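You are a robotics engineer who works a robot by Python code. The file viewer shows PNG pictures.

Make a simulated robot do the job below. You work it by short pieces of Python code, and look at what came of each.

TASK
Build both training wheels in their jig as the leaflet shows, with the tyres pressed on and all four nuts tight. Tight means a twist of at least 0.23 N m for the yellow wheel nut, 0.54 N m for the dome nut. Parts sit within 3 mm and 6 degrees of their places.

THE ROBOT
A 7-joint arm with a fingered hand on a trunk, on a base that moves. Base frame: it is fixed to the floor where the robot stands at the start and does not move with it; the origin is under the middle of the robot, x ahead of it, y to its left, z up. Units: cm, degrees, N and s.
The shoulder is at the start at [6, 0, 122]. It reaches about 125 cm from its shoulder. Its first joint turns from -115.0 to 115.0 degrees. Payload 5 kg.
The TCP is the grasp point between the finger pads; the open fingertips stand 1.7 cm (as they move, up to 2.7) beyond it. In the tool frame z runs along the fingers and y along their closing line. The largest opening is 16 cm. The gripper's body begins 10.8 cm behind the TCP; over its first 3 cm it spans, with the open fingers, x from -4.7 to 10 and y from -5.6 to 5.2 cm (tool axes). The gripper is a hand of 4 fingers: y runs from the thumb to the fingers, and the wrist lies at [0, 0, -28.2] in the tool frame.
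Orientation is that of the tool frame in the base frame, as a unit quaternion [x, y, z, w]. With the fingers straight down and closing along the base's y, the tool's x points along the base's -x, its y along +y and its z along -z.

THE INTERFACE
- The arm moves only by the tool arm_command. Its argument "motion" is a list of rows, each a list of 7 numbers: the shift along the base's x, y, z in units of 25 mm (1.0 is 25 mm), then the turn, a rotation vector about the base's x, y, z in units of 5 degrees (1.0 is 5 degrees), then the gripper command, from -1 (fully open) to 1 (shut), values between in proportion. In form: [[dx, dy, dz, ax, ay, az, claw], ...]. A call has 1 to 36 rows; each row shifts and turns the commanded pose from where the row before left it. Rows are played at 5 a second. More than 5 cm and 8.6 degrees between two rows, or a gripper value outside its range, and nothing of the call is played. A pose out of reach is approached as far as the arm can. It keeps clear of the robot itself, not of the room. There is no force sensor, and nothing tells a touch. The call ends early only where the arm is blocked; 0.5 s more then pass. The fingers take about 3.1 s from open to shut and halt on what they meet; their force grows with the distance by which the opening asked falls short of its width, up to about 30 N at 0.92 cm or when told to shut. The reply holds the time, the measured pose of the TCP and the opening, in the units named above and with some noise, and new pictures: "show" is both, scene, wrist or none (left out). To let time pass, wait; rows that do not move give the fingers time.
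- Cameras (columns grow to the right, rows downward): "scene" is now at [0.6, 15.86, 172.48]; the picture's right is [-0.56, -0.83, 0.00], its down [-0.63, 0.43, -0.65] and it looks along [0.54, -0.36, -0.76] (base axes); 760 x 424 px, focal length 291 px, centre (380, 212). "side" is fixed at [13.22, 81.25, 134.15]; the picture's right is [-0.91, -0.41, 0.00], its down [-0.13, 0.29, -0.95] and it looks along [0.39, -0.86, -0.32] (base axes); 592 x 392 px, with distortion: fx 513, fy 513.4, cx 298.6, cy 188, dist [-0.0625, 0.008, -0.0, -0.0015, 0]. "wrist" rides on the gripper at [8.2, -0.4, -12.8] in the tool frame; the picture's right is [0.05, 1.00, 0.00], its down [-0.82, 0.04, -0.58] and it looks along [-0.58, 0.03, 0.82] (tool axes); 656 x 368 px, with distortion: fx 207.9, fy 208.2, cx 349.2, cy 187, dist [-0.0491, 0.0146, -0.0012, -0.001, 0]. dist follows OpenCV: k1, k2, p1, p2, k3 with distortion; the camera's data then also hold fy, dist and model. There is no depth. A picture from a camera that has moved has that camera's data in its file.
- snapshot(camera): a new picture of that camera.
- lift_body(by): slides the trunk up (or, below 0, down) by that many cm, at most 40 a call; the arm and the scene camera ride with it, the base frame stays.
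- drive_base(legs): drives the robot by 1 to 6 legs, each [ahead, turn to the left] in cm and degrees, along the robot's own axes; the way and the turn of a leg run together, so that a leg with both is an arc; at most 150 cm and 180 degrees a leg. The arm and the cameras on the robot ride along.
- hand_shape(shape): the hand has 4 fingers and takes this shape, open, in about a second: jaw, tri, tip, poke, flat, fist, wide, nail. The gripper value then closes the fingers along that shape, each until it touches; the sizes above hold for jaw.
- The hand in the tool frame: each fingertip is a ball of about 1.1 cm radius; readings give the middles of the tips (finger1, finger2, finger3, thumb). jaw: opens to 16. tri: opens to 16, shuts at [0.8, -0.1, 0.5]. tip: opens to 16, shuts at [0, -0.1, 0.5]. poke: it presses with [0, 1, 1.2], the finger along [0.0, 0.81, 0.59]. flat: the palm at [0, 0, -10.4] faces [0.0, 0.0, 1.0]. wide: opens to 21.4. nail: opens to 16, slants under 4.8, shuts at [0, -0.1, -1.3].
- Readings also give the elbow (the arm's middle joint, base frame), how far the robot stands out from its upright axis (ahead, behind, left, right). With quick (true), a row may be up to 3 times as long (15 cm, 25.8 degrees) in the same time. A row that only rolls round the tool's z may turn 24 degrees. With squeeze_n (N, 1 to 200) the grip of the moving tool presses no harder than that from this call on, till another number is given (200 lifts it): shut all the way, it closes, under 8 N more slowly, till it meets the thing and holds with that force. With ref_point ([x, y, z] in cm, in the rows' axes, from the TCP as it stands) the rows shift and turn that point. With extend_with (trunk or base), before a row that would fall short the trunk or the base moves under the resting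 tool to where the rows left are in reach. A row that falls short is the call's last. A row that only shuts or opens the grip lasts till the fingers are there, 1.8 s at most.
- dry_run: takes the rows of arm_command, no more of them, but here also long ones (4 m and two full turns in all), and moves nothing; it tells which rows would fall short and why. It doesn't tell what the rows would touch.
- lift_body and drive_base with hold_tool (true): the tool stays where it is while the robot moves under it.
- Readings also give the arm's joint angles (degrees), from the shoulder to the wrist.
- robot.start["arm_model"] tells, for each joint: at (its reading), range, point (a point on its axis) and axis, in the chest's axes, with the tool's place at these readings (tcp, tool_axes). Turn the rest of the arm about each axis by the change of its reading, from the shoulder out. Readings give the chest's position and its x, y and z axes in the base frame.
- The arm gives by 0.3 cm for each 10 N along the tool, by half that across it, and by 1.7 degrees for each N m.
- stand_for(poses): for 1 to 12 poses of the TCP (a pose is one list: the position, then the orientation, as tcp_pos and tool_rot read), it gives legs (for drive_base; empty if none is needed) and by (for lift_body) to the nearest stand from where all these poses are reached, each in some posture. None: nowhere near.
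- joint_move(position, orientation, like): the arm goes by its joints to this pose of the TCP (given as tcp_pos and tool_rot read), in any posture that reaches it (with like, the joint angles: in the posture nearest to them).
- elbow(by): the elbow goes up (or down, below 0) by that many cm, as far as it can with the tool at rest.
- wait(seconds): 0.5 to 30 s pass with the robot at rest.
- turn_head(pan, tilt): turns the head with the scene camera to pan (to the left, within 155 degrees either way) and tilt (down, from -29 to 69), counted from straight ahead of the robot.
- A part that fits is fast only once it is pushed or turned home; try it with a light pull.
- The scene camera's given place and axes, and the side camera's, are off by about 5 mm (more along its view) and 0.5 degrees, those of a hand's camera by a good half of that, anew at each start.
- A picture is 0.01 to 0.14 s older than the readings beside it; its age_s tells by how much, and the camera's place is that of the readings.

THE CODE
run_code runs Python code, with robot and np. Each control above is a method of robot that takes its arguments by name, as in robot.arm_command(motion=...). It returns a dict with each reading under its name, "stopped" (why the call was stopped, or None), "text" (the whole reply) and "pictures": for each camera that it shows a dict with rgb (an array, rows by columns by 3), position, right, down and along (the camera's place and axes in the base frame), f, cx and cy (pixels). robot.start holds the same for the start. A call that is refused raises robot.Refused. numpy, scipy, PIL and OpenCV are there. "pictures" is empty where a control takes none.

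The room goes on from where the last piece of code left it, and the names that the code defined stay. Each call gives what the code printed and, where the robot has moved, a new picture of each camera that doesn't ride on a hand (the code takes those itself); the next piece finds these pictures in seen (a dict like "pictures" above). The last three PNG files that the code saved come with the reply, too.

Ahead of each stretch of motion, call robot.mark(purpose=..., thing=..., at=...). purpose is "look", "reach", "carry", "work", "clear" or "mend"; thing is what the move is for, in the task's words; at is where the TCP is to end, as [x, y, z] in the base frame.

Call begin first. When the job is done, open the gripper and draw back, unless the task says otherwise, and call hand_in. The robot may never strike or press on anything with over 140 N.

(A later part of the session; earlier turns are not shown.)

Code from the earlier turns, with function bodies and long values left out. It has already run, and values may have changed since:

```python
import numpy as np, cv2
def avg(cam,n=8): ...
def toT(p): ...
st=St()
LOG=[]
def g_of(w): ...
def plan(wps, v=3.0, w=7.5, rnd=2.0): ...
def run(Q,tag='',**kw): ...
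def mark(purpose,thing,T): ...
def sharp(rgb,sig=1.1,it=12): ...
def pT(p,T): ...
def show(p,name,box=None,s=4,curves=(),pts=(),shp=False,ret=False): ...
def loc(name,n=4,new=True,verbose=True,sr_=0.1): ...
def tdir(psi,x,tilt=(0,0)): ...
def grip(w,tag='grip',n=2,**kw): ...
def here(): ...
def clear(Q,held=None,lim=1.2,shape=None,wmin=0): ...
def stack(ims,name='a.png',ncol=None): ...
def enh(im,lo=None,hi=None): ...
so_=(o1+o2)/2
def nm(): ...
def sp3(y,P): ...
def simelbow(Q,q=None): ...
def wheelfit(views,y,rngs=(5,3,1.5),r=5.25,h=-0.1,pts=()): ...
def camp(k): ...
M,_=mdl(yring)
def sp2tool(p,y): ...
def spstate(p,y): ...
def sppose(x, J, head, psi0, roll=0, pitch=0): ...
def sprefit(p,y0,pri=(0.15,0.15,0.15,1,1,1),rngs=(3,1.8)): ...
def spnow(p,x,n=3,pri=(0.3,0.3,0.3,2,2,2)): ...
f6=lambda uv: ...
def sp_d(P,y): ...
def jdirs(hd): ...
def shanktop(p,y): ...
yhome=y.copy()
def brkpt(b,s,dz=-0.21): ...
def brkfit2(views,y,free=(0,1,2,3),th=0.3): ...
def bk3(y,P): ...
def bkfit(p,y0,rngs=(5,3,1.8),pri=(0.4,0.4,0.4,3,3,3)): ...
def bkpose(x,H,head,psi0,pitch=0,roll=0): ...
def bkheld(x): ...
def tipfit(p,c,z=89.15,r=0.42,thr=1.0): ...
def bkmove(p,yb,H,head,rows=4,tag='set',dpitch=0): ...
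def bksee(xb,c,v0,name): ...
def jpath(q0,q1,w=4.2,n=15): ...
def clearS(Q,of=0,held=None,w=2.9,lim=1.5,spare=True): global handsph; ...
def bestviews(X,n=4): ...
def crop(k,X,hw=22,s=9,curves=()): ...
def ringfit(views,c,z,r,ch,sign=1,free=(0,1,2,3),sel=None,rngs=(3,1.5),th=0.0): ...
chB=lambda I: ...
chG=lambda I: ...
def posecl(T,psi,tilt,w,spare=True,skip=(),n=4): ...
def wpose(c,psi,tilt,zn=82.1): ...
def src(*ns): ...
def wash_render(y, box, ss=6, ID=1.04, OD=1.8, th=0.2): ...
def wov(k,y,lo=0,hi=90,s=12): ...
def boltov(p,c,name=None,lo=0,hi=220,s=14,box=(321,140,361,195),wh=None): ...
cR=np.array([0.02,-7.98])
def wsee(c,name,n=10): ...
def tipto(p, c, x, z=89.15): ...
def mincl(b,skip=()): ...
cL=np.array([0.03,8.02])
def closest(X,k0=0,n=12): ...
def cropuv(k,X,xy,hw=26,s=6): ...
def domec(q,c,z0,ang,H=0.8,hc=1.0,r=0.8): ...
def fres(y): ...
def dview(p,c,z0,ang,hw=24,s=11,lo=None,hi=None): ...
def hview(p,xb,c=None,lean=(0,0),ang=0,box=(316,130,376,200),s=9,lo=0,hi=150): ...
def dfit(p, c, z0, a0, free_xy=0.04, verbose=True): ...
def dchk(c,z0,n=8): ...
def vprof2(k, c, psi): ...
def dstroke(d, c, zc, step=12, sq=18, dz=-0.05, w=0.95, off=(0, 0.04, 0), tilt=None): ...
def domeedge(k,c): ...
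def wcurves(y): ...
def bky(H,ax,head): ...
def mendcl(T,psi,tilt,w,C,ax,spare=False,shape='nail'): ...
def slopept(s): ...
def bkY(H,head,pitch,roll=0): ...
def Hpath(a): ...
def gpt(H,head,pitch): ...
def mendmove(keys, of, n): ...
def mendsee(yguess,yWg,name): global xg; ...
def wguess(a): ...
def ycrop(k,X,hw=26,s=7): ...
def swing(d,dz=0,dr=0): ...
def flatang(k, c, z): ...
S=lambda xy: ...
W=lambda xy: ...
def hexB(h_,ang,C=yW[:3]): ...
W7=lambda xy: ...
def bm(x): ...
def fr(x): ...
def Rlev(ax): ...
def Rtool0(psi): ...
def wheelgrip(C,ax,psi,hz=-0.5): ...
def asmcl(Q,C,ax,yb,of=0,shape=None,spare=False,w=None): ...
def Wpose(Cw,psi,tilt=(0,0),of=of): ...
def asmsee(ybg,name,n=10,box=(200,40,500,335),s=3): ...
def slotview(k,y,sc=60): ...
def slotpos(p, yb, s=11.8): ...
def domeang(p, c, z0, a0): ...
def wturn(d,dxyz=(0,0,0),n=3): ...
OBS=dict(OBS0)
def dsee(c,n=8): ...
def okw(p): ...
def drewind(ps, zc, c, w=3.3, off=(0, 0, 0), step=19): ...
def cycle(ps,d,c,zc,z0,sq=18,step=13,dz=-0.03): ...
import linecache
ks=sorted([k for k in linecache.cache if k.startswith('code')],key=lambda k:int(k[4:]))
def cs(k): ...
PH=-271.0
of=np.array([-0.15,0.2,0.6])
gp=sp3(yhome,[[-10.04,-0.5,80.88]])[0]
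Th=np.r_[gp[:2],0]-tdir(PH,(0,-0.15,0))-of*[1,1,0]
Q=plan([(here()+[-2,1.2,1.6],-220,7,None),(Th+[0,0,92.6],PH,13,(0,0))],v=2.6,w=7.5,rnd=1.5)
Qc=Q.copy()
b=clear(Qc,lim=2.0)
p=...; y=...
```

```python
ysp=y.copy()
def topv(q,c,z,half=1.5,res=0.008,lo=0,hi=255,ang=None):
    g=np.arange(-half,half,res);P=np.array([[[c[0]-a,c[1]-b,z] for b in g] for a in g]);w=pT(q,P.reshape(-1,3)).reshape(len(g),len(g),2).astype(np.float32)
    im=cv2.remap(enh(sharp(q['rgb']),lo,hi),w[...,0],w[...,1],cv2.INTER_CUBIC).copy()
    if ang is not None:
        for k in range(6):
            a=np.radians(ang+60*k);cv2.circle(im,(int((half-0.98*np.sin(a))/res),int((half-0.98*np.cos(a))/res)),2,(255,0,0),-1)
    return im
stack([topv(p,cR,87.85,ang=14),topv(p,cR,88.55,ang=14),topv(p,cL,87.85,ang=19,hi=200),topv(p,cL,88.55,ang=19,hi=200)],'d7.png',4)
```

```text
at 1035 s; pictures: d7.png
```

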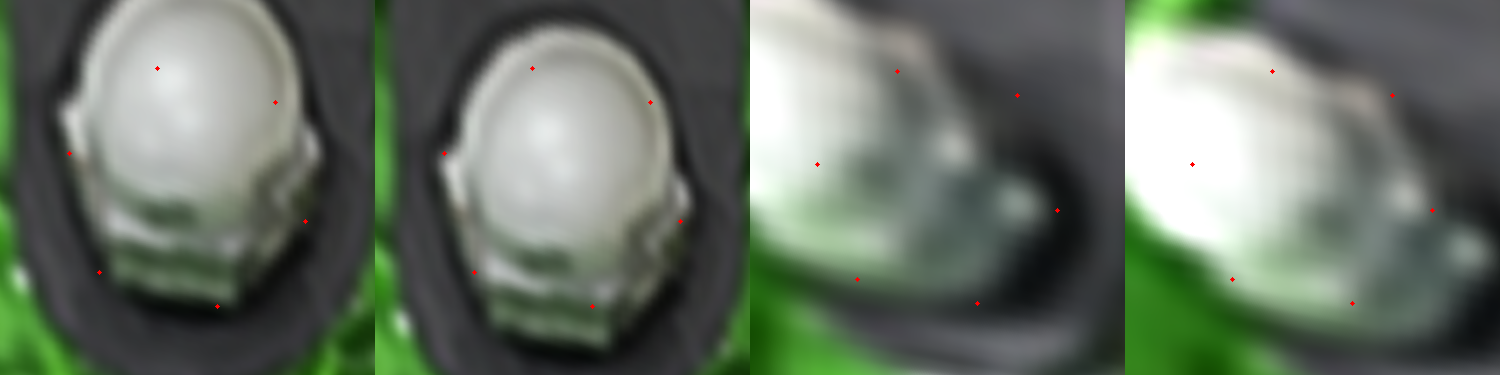

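```python
gp=sp3(ysp,[[-10.04,-0.5,80.88]])[0];of=st.off*[1,1,0.9]
Th=np.r_[gp[:2],0]-tdir(PH,(0,-0.2,0))-of
zs=[92.9,92.2,91.3,90.3,89.3,88.3,87.3,86.3,85.3,84.3,83.4,82.7,82.2,81.9,81.8]
ws=np.maximum(16-1.15*np.arange(1,len(zs)+1),2.8)
Q=np.array([np.r_[Th+[0,0,z],PH,0,0,g_of(w)] for z,w in zip(zs,ws)])
Qc=Q.copy();Qc[:,:3]+=of;Qc[:,6]=[g_of(min(16,w+2.0*(w>2.9))) for w in ws];b=clear(Qc,lim=1.5);print(simelbow(Q))
if mincl(b,('spanner',))>0.3:
    run(Q,'down')
    p=loc(nm(),n=8);y=ysp.copy()
    for i in range(3): y=sprefit(p,y,pri=(0.2,0.2,0.1,0.5,0.5,2))
    spstate(p,y);print(y-ysp,st.last['fingertips']);show(p,'d8.png',(200,0,480,320),s=3.2,shp=True,curves=[sp3(y,M)])
```

```text
clear: {'whlR': (0.86, '72%', [0.0, -7.0, -3.0]), 'spanner': (0.8, '97%', [0.0, -3.0, -1.0]), 'whlL': (1.21, '72%', [0.0, -7.0, -3.0])}
(array([27.5, 27.4, 27.3, 27.2, 27. , 26.9, 26.8, 26.6, 26.5, 26.4, 26.3, 26.2, 26.1, 26.1, 26.1]), array([-26.,  57., -45., 127.,  83.,  37., 103.]))
down t 1038.7 T [-9.98  0.15 81.83] err [0.03 0.39 0.65] rot [-0.25  0.04 -0.27] w 2.78 j7 104.3 
  ELBOW [-20.32  26.23 146.98]
 loc w435 n 74 med 0.13 dv [-0.19  0.01  0.01  0.03 -0.03  0.03] sd [0.05 0.05 0.03] tool [-10.1    0.04  81.77] off [-0.09  0.27  0.59] roff [-0.13  0.08 -0.22]
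   J [-9.6  -8.86 80.69] heading -89.6 pitch -0.3 roll 0.1 | shank top at pinch [-0.21  0.96] J in tool [ 8.88 -0.7   1.1 ]
[-0.01  0.   -0.13  0.39  0.27 -0.07] [[3.0, 12.45, -1.4], [-0.02, 2.44, -1.15], [-2.96, 12.46, -1.46], [-0.02, -2.72, -1.28]]
at 1039 s; pictures: scene, side, d8.png
```

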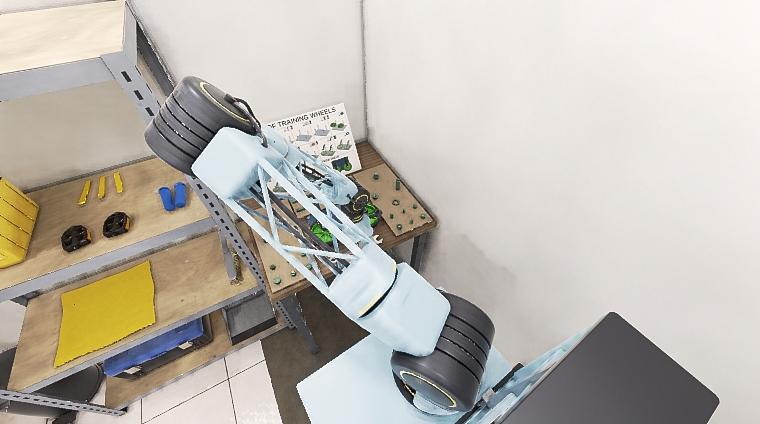

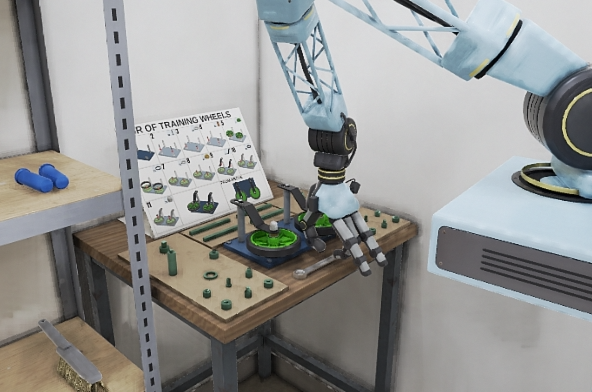

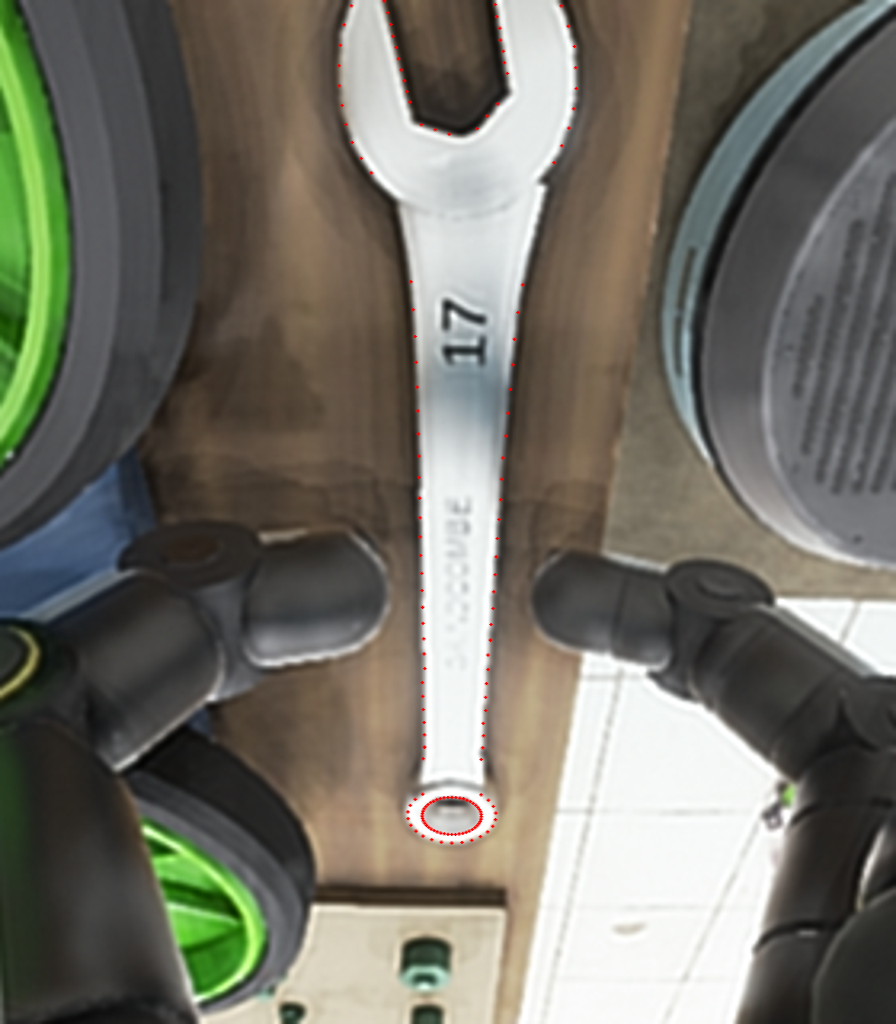

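```python
ysp=y.copy();T0=here();T=T0+[0.0,-0.14,-1.93]
run(np.array([np.r_[T0+(T-T0)*[min(1,2*a),min(1,2*a),a],PH,0,0,st.g] for a in(0.3,0.65,0.88,1)]),'down')
p=loc(nm(),n=6);y=ysp.copy()
for i in range(3): y=sprefit(p,y,pri=(0.2,0.2,0.1,0.5,0.5,2))
spstate(p,y);print(st.last['fingertips']);ysp=y.copy()
zt=toT(p['P'])[2]
if zt<80.02:
    grip(0,n=4,squeeze_n=6)
    mark('carry','spanner',[-5.3,0,85.9])
    run(np.array([np.r_[T+[0,0,dz],PH,0,0,1.0] for dz in(0.5,1.2,2.0,2.8,3.4)]),'lift')
    p=loc(nm(),n=8);y=ysp+[0,0,3.2,0,0,0]
    for i in range(4): y=sprefit(p,y,pri=(0.3,0.3,0.5,2,2,2))
    print(st.last['fingertips']);spstate(p,y);xsp=sp2tool(p,y);print(xsp)
show(p,'d9.png',(200,0,480,320),s=3.2,shp=True,curves=[sp3(y,M)])
```

```text
down t 1039.8 T [-10.02  -0.07  79.86] err [-0.01  0.3   0.61] rot [-0.25  0.04 -0.27] w 2.81 j7 102.1 
  ELBOW [-19.61  26.13 145.02]
 loc w436 n 44 med 0.08 dv [-0.13  0.08 -0.01  0.01  0.01  0.03] sd [0.05 0.06 0.03] tool [-10.1   -0.17  79.86] off [-0.09  0.2   0.61] roff [-0.12  0.04 -0.23]
   J [-9.6  -8.86 80.64] heading -89.7 pitch -0.3 roll 0.1 | shank top at pinch [-0.2  -0.91] J in tool [ 8.67 -0.68 -0.76]
[[3.0, 12.45, -1.4], [-0.02, 2.44, -1.15], [-2.96, 12.46, -1.46], [-0.02, -2.75, -1.38]]
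grip t 1041.1 T [-10.07  -0.07  79.84] err [-0.06  0.3   0.59] rot [-0.16 -0.02 -0.27] w 1.2 j7 102.0 
  ELBOW [-19.61  26.13 145.02]
  tips [0.0, 1.33, -1.2] [0.05, -2.07, -1.44]
lift t 1042.5 T [-10.01  -0.04  83.38] err [0.   0.34 0.73] rot [-0.16 -0.02 -0.27] w 0.86 j7 105.9 
  ELBOW [-21.5   26.32 147.92]
 loc w437 n 82 med 0.13 dv [-0.09  0.06 -0.03  0.02  0.06  0.01] sd [0.05 0.05 0.03] tool [-10.04  -0.18  83.2 ] off [-0.03  0.2   0.55] roff [-0.13 -0.03 -0.22]
[[2.99, 9.6, 0.34], [0.0, 1.33, -1.2], [-2.95, 9.49, 0.35], [0.01, -1.97, -1.28]]
   J [-9.5  -8.87 83.91] heading -89.8 pitch 0.5 roll -0.2 | shank top at pinch [-0.27 -0.71] J in tool [ 8.68 -0.72 -0.68]
[   8.68   -0.72   -0.68  124.98 -128.96   -0.19]
at 1043 s; pictures: scene, side, d9.png
```

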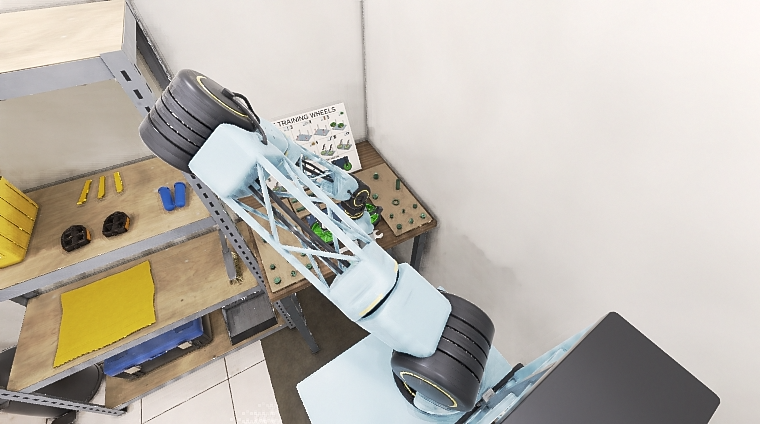

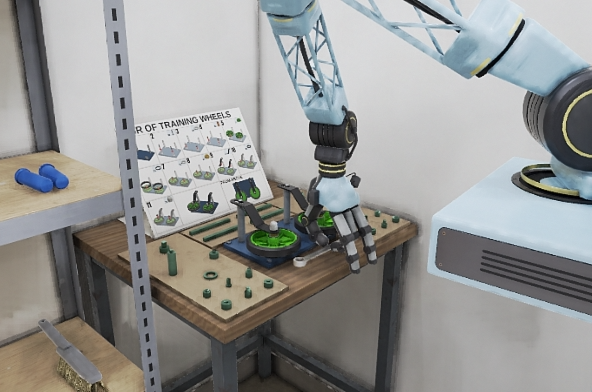

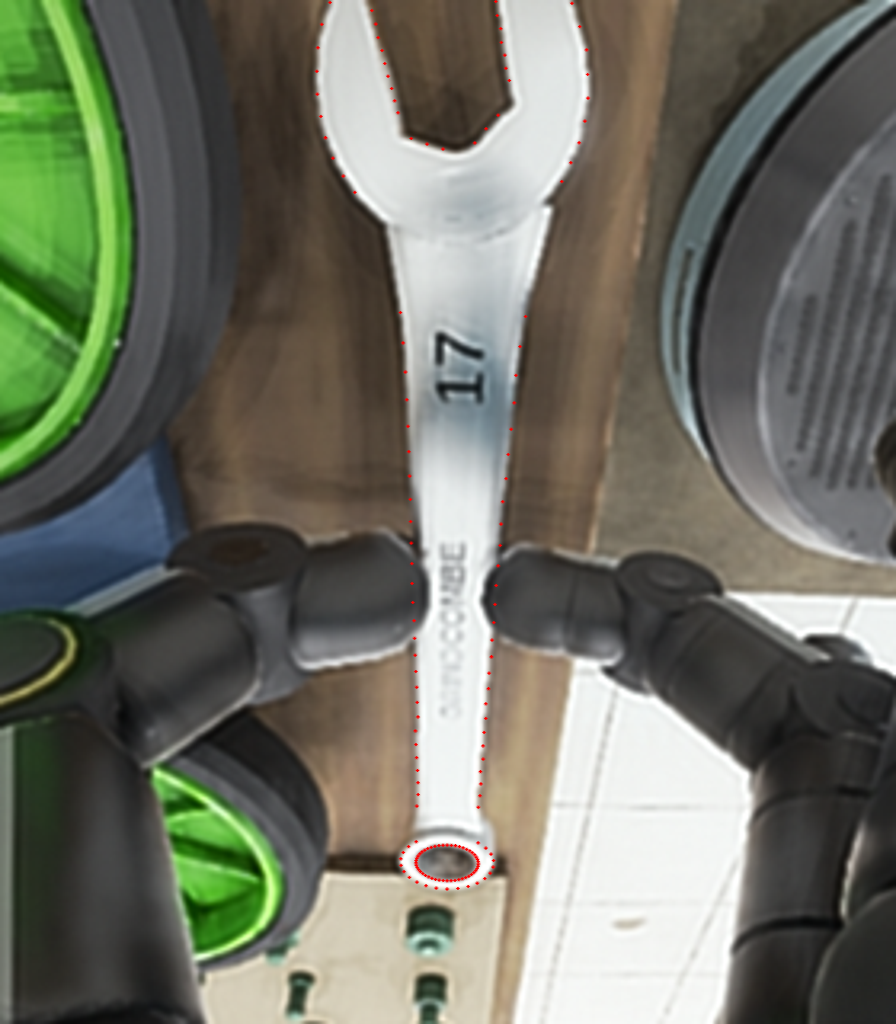

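```python
of=st.off.copy()
T,ps,tl=sppose(xsp,[-4.88,-8.87,87.15],-89.7,PH);print(T,ps,tl)
tl=(0.0,tl[1]*0.5)
Q=plan([(here()+[0.2,0,4.0],None,None,None),(T-of+[-0.3,0,1.0],ps,None,tl),(T-of,None,None,None)],v=1.7,w=4,rnd=1.0);Q[:,6]=1
hsS=np.array([[x_,-0.3,-0.45,0.6] for x_ in np.arange(-10,8,1.5)]+[[8.7,0.9,-0.3,0.45],[8.7,-2.3,-0.3,0.45],[10.2,0.5,-0.3,0.4]])
OBS.pop('spanner',None)
b=clearS(Q,of,held=hsS,w=1.3,lim=1.5)
if mincl(b)>0.2:
    run(Q,'to tyres')
    p=loc(nm(),n=8);y,xsp=spnow(p,xsp);show(p,'d10.png',(200,0,480,320),s=3.2,shp=True,curves=[sp3(y,M)])
```

```text
[-5.44 -0.17 86.52] -271.0949331775516 (np.float64(0.2020092694779703), np.float64(-0.3811930161742611))
  clear: {'whlR': (0.49, '96%', 'held'), 'whlL': (0.54, '96%', 'held'), 'brkRj': (1.43, '96%', 'held')}
to tyres t 1044.4 T [-5.48 -0.25 86.58] err [-0.07  0.12  0.61] rot [ 0.13  0.05 -0.08] w 0.85 j7 115.0 
  ELBOW [-22.21  27.43 148.25]
 loc w438 n 97 med 0.09 dv [-0.1  -0.04 -0.06 -0.09  0.1  -0.02] sd [0.03 0.05 0.03] tool [-5.5  -0.21 86.54] off [-0.1   0.16  0.57] roff [ 0.1   0.18 -0.11]
  f2 [0.0, 1.33, -1.2] th [0.01, -1.97, -1.28] spare 10.31 off [-0.1   0.16  0.57]
   J [-4.97 -8.91 87.14] heading -90.0 pitch -0.1 roll -0.1 | shank top at pinch [-0.29 -0.69] J in tool [ 8.68 -0.72 -0.64]
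at 1044 s; pictures: scene, side, d10.png
```

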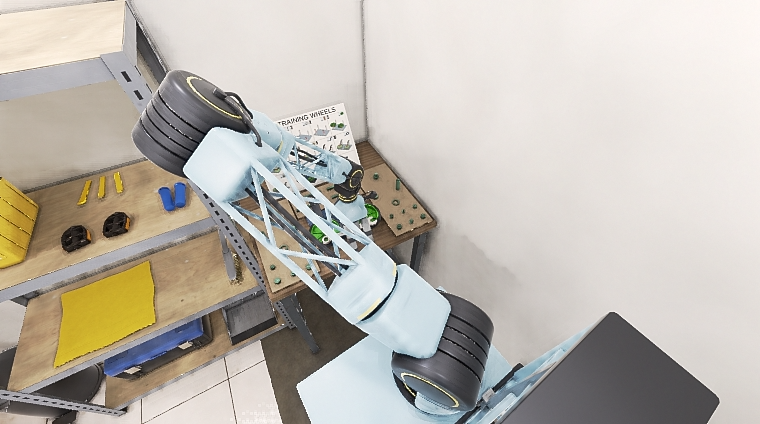

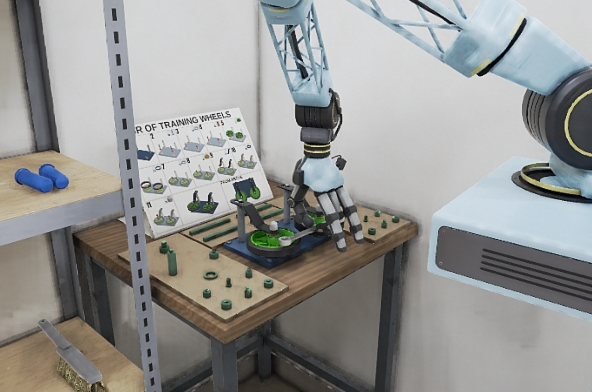

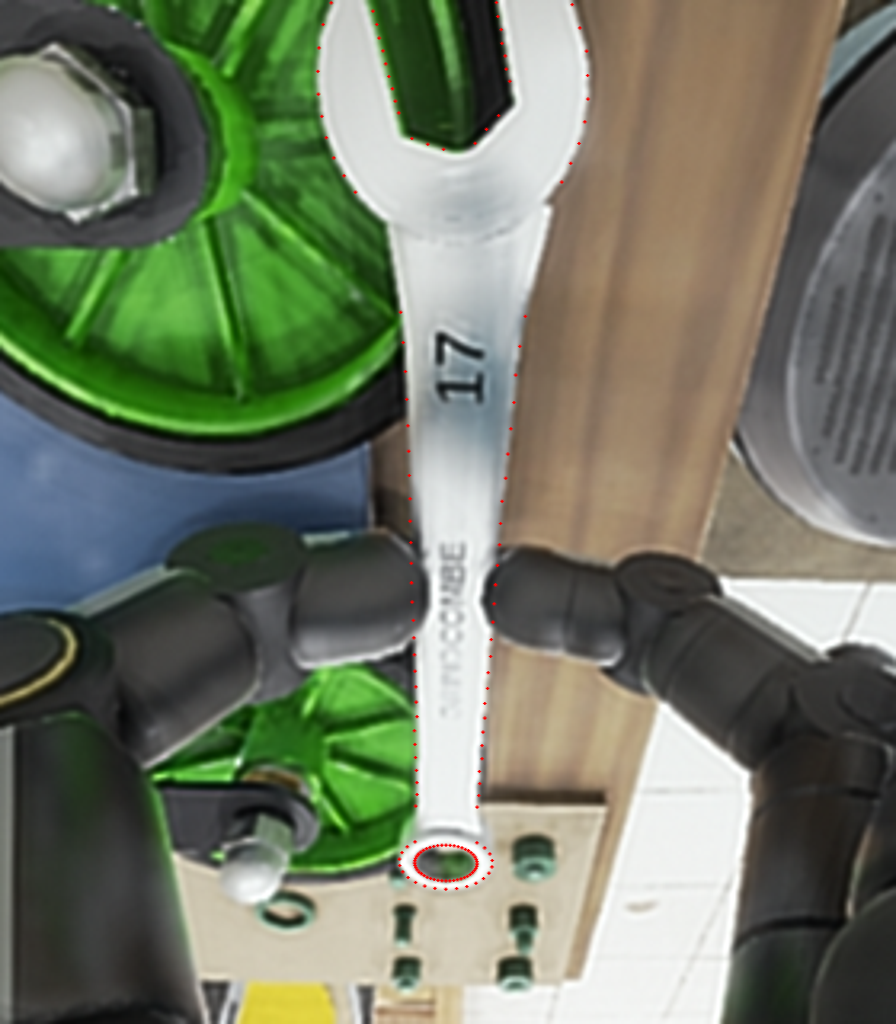

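```python
T0=here();T=T0+[0.22,0.0,-0.52]
run(np.array([np.r_[T0+(T-T0)*[min(1,2*a),min(1,2*a),a],st.psi,st.tilt,1.0] for a in(0.3,0.65,0.9,1)]),'set')
p=loc(nm(),n=6,verbose=False);y,xsp=spnow(p,xsp)
if y[2]<86.8:
    grip(2.6,n=3)
    p=loc(nm(),n=8,verbose=False);y,_=spnow(p,sp2tool(p,y))
    w,a=wheelfit([(p,np.zeros(2),1,2,1)],[0,-8,86.05,0,0],rngs=(5,3,1.5))
show(p,'d11.png',(200,0,480,320),s=3.2,shp=True,curves=[sp3(y,M)])
```

```text
set t 1045.4 T [-5.26 -0.15 85.99] err [-0.07  0.21  0.54] rot [ 0.06 -0.04 -0.08] w 0.85 j7 114.7 
  ELBOW [-21.6   26.86 148.37]
  f2 [0.0, 1.33, -1.2] th [0.01, -1.97, -1.28] spare 10.31 off [-0.13  0.1   0.67]
   J [-4.79 -8.97 86.71] heading -90.0 pitch -0.1 roll 0.1 | shank top at pinch [-0.28 -0.69] J in tool [ 8.68 -0.71 -0.63]
grip t 1047.2 T [-5.25 -0.15 85.98] err [-0.06  0.22  0.53] rot [ 0.06 -0.04 -0.08] w 2.54 j7 114.7 
  ELBOW [-21.96  26.6  148.24]
  tips [0.03, 2.35, -1.07] [-0.03, -2.58, -1.38]
  f2 [0.03, 2.35, -1.07] th [-0.03, -2.58, -1.38] spare 12.4 off [-0.12  0.09  0.65]
   J [-4.76 -8.98 86.3 ] heading -89.7 pitch 0.1 roll 1.5 | shank top at pinch [-0.26 -0.27] J in tool [ 8.69 -0.72 -0.24]
  rim [-0.21 -8.08 85.7   3.29 -5.51] axis [-0.1  -0.06  0.99] lean 6.4 n [35] 32 head bottom [ 0.11 -7.89 82.37] nut mid [-0.3  -8.14 86.67]
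at 1047 s; pictures: scene, side, d11.png
```

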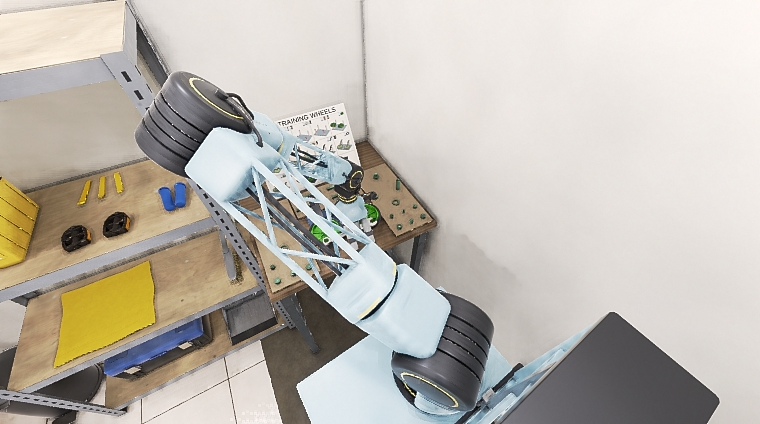

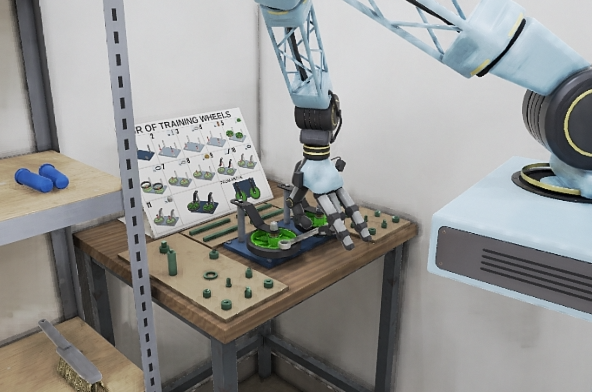

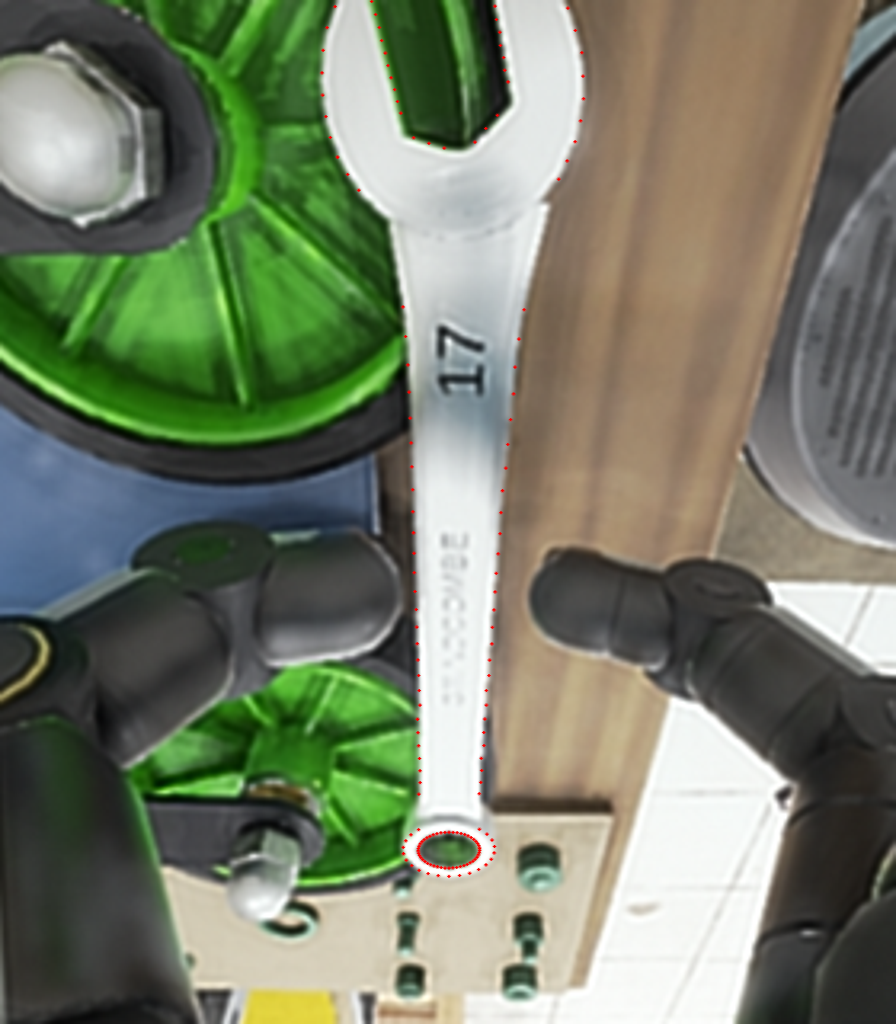

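```python
ysp=y.copy()
ks=['w438','w439','w440']
ims=[topv(camp(k),cR,88.55,ang=21) for k in ks]+[topv(camp(k),cL,89.0,ang=21) for k in ks]
stack(ims,'d12.png',3)
s=avg('side',6)
for c in (cL,cR): wheelfit([(p,np.zeros(2),0.7,3,1.5),(s,so_,1.5,10,0.6)],[0,c[1],85.95,0,0],rngs=(5,3,1.5))
show(s,'d13.png',(215,175,375,290),s=7,shp=True)
```

```text
rim [-0.17  8.16 86.   -1.32 -3.2 ] axis [-0.06  0.02  1.  ] lean 3.5 n [25, 58] 74 head bottom [ 0.02  8.08 82.65] nut mid [-0.22  8.18 86.96]
  rim [ 0.04 -8.   86.   -1.34  0.22] axis [0.   0.02 1.  ] lean 1.4 n [33, 9] 40 head bottom [ 0.03 -8.08 82.65] nut mid [ 0.05 -7.98 86.97]
at 1047 s; pictures: d12.png, d13.png
```

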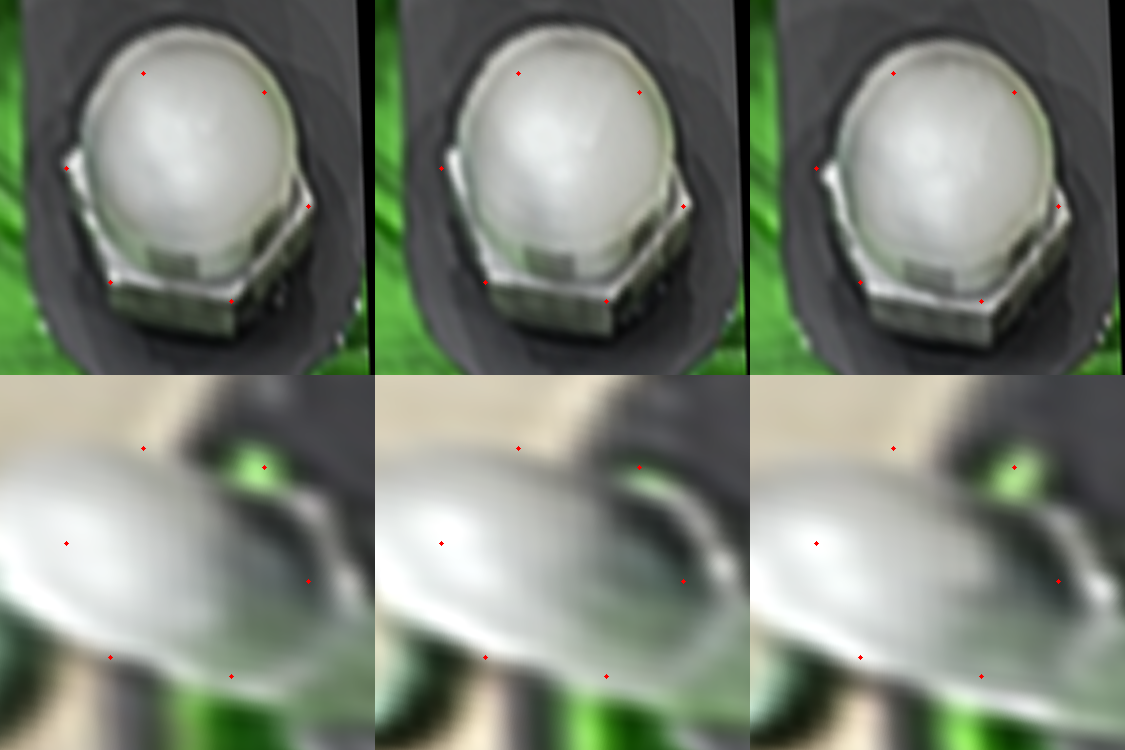

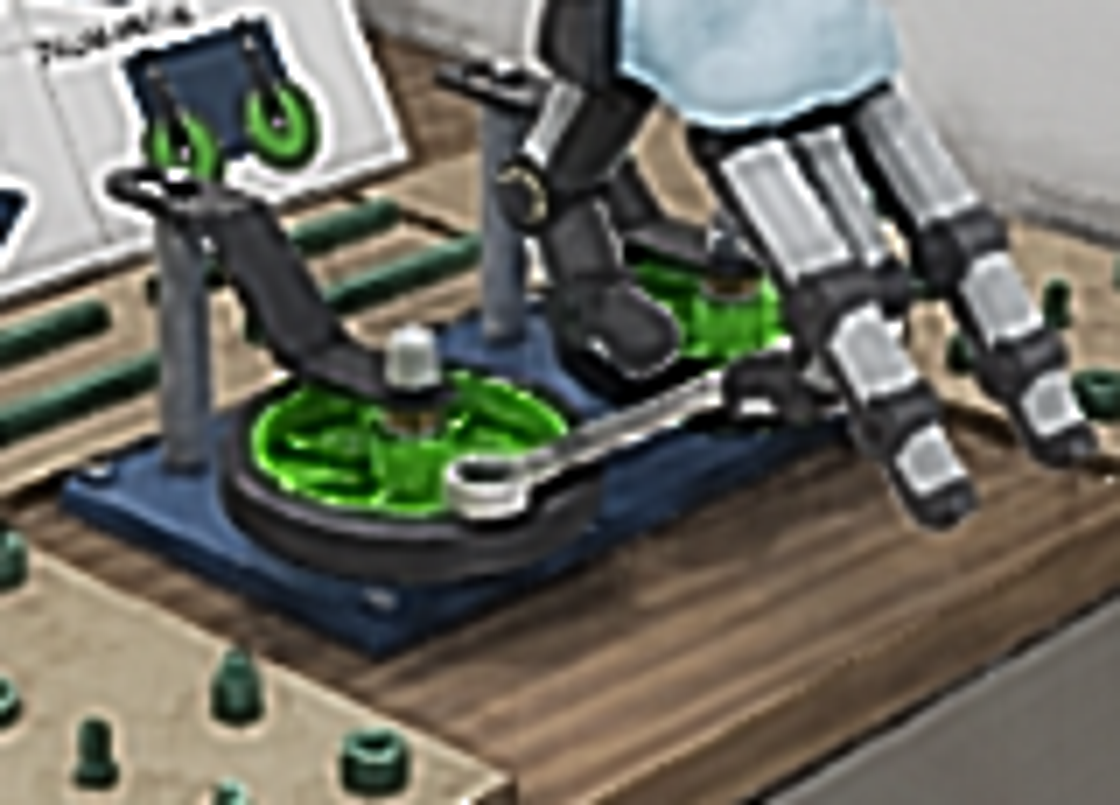

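```python
T0=here();d=tdir(st.psi,(-0.05,-0.12,1.42),st.tilt)
print(posecl(T0+st.off+d,st.psi,st.tilt,2.6))
mark('reach','spanner',T0+st.off+d)
run(np.array([np.r_[T0+d*[min(1,3*a),min(1,3*a),a],st.psi,st.tilt,st.g] for a in(0.15,0.42,0.7,0.9,1)]),'in')
p=loc(nm(),n=8);y=ysp.copy()
for i in range(3): y=sprefit(p,y,pri=(0.15,0.15,0.15,1,1,1))
spstate(p,y);print(y-ysp,st.last['fingertips']);show(p,'d14.png',(200,0,480,320),s=3.2,shp=True,curves=[sp3(y,M)])
```

```text
[('whlR', 0.15), ('whlL', 0.76), ('table', 3.22), ('jig', 3.26)]
in t 1048.6 T [-5.12 -0.19 84.66] err [-0.05  0.12  0.63] rot [ 0.06 -0.04 -0.08] w 2.54 j7 113.9 
  ELBOW [-20.97  26.49 146.99]
 loc w441 n 96 med 0.11 dv [-0.11 -0.04 -0.02  0.    0.01 -0.04] sd [0.03 0.04 0.03] tool [-5.13 -0.18 84.69] off [-0.06  0.14  0.66] roff [ 0.07  0.08 -0.17]
   J [-4.78 -8.95 86.3 ] heading -89.7 pitch 0.0 roll 1.6 | shank top at pinch [-0.07 -1.69] J in tool [ 8.76 -0.54 -1.66]
[-0.02  0.03  0.    0.03 -0.04 -0.01] [[2.96, 12.4, -1.48], [0.03, 2.35, -1.07], [-2.99, 12.5, -1.42], [0.01, -2.48, -1.44]]
at 1049 s; pictures: scene, side, d14.png
```

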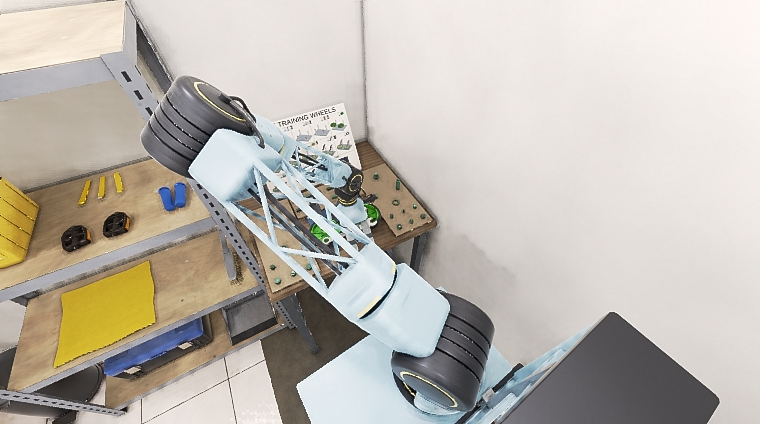

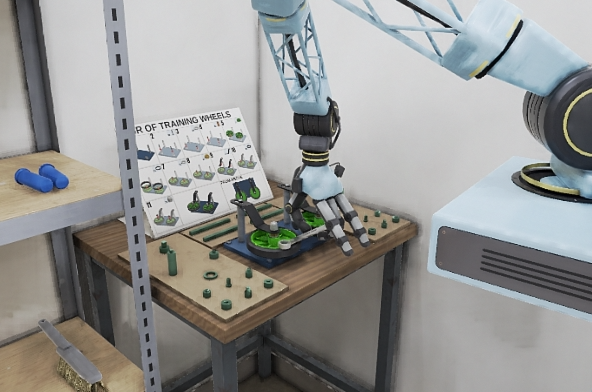

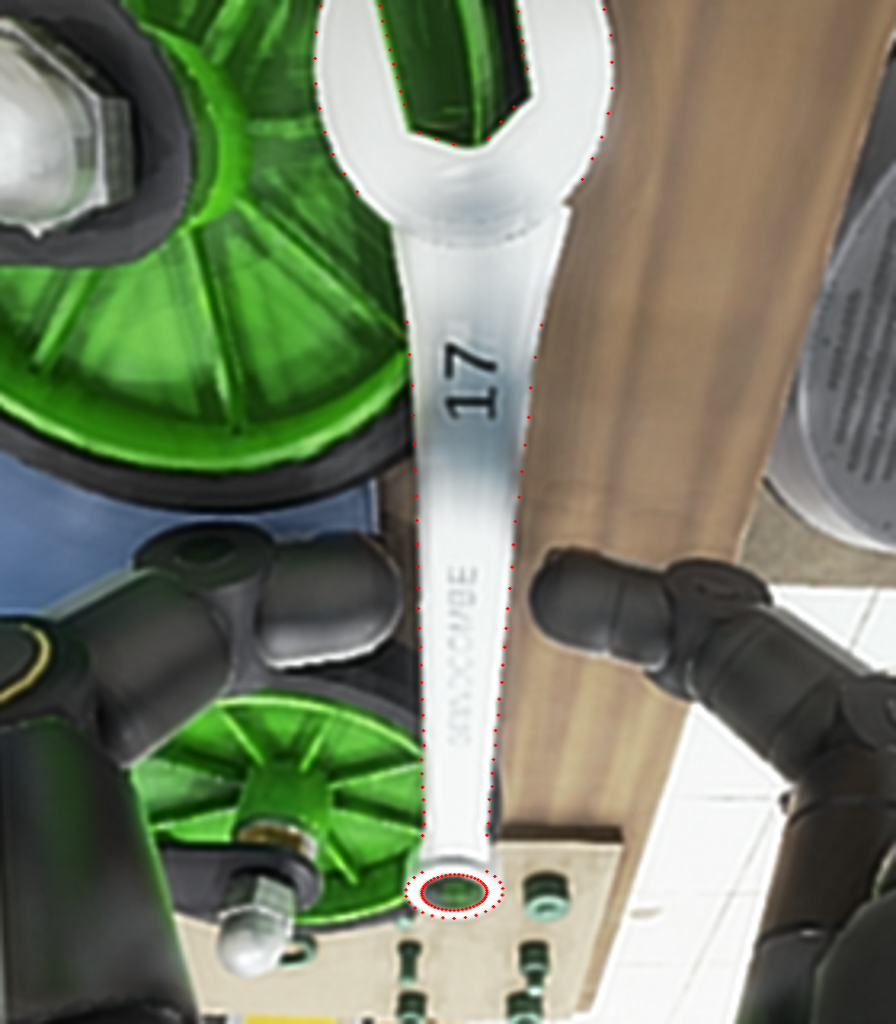

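```python
ysp=y.copy();x0=sp2tool(p,y);T0=here()
grip(0,n=4,squeeze_n=7)
mark('carry','spanner',[-5,-12,89])
run(np.array([np.r_[T0+np.array([-0.1,0.0,1])*dz,st.psi,st.tilt,1.0] for dz in(0.15,0.35,0.55,0.7)]),'test',squeeze_n=14)
p=loc(nm(),n=8);y,xsp=spnow(p,x0);show(p,'d15.png',(200,0,480,320),s=3.2,shp=True,curves=[sp3(y,M)])
```

```text
grip t 1050.3 T [-5.16 -0.17 84.78] err [-0.09  0.14  0.75] rot [ 0.06 -0.04 -0.08] w 0.4 j7 113.9 
  ELBOW [-20.69  26.6  147.02]
  tips [-0.01, 0.96, -1.13] [0.06, -1.59, -1.37]
test t 1051.6 T [-5.13 -0.12 85.35] err [0.01 0.19 0.62] rot [ 0.06 -0.04 -0.08] w 0.01 j7 114.4 
  ELBOW [-21.38  26.79 147.68]
 loc w442 n 99 med 0.10 dv [-0.15 -0.02  0.06 -0.04  0.01  0.1 ] sd [0.04 0.05 0.03] tool [-5.25 -0.12 85.39] off [-0.12  0.2   0.66] roff [ 0.09  0.07 -0.22]
  f2 [0.02, 0.55, -1.39] th [-0.03, -1.17, -1.51] spare 10.67 off [-0.12  0.2   0.66]
   J [-4.94 -8.82 87.  ] heading -89.4 pitch -0.2 roll 1.7 | shank top at pinch [ 0.02 -1.72] J in tool [ 8.69 -0.51 -1.65]
at 1052 s; pictures: scene, side, d15.png
```

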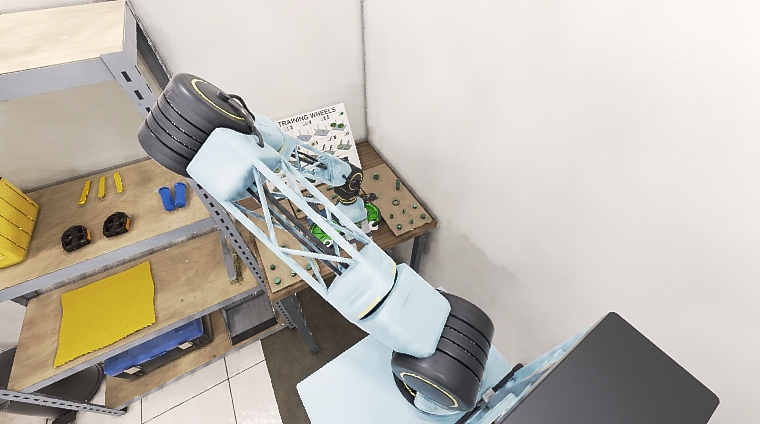

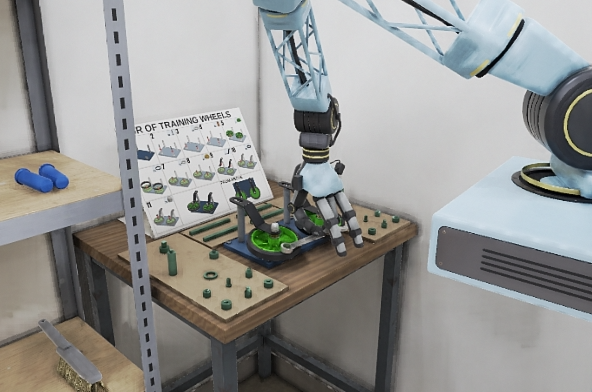

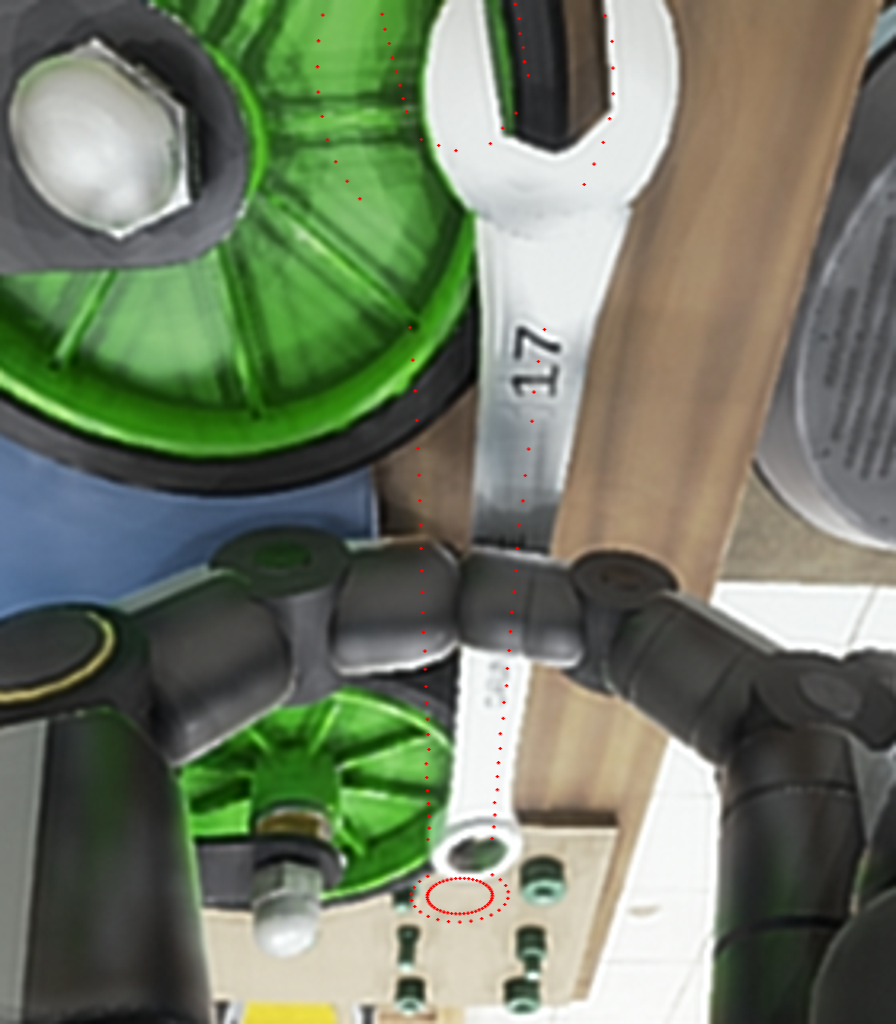

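```python
s=avg('side',6)
show(s,'d16.png',(215,175,375,290),s=7,shp=True)
p=loc(nm(),n=8)
best=[]
for du in(-1.0,-1.3,-1.6):
  for dz in(0,-0.4):
    for ro in(-10,-22):
        y=ysp+[du,0,dz,0,ro,0]
        for i in range(5): y=sprefit(p,y,pri=(0.4,0.4,0.4,3,8,3),rngs=(4,2))
        best.append(y);print(y.round(2))
y=np.median(best,0);spstate(p,y)
show(p,'d17.png',(150,0,500,320),s=3.2,shp=True,curves=[sp3(y,M)])
stack([topv(p,cR,88.55,half=2,ang=21),topv(p,cL,88.55,half=2,ang=21)],'d18.png')
```

```text
loc w443 n 100 med 0.10 dv [-0.15 -0.02  0.05 -0.04  0.01  0.1 ] sd [0.04 0.04 0.03] tool [-5.25 -0.11 85.38] off [-0.12  0.2   0.65] roff [ 0.09  0.06 -0.22]
[-6.25 -8.9  85.39  0.97 -3.3  -1.83]
[-6.24 -8.9  85.37  1.04 -2.56 -1.82]
[-6.24 -8.9  85.38  1.02 -2.86 -1.83]
[-6.25 -8.89 85.4   0.93 -3.68 -1.84]
[-6.24 -8.9  85.33  1.16 -1.33 -1.79]
[-6.24 -8.89 85.35  1.11 -1.63 -1.79]
[-6.24 -8.89 85.33  1.16 -1.34 -1.79]
[-6.24 -8.9  85.36  1.05 -2.56 -1.82]
[ -6.24  -8.88  85.87   1.63 -13.07   1.61]
[ -6.24  -8.88  85.91   1.45 -13.65   1.7 ]
[-6.24 -8.89 85.32  1.19 -0.84 -1.77]
[-6.24 -8.89 85.34  1.13 -1.35 -1.78]
   J [-6.24 -8.89 85.37] heading -92.2 pitch -1.2 roll 2.5 | shank top at pinch [ 0.9  -0.23] J in tool [ 8.8   0.79 -0.02]
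at 1052 s; pictures: d16.png, d17.png, d18.png
```

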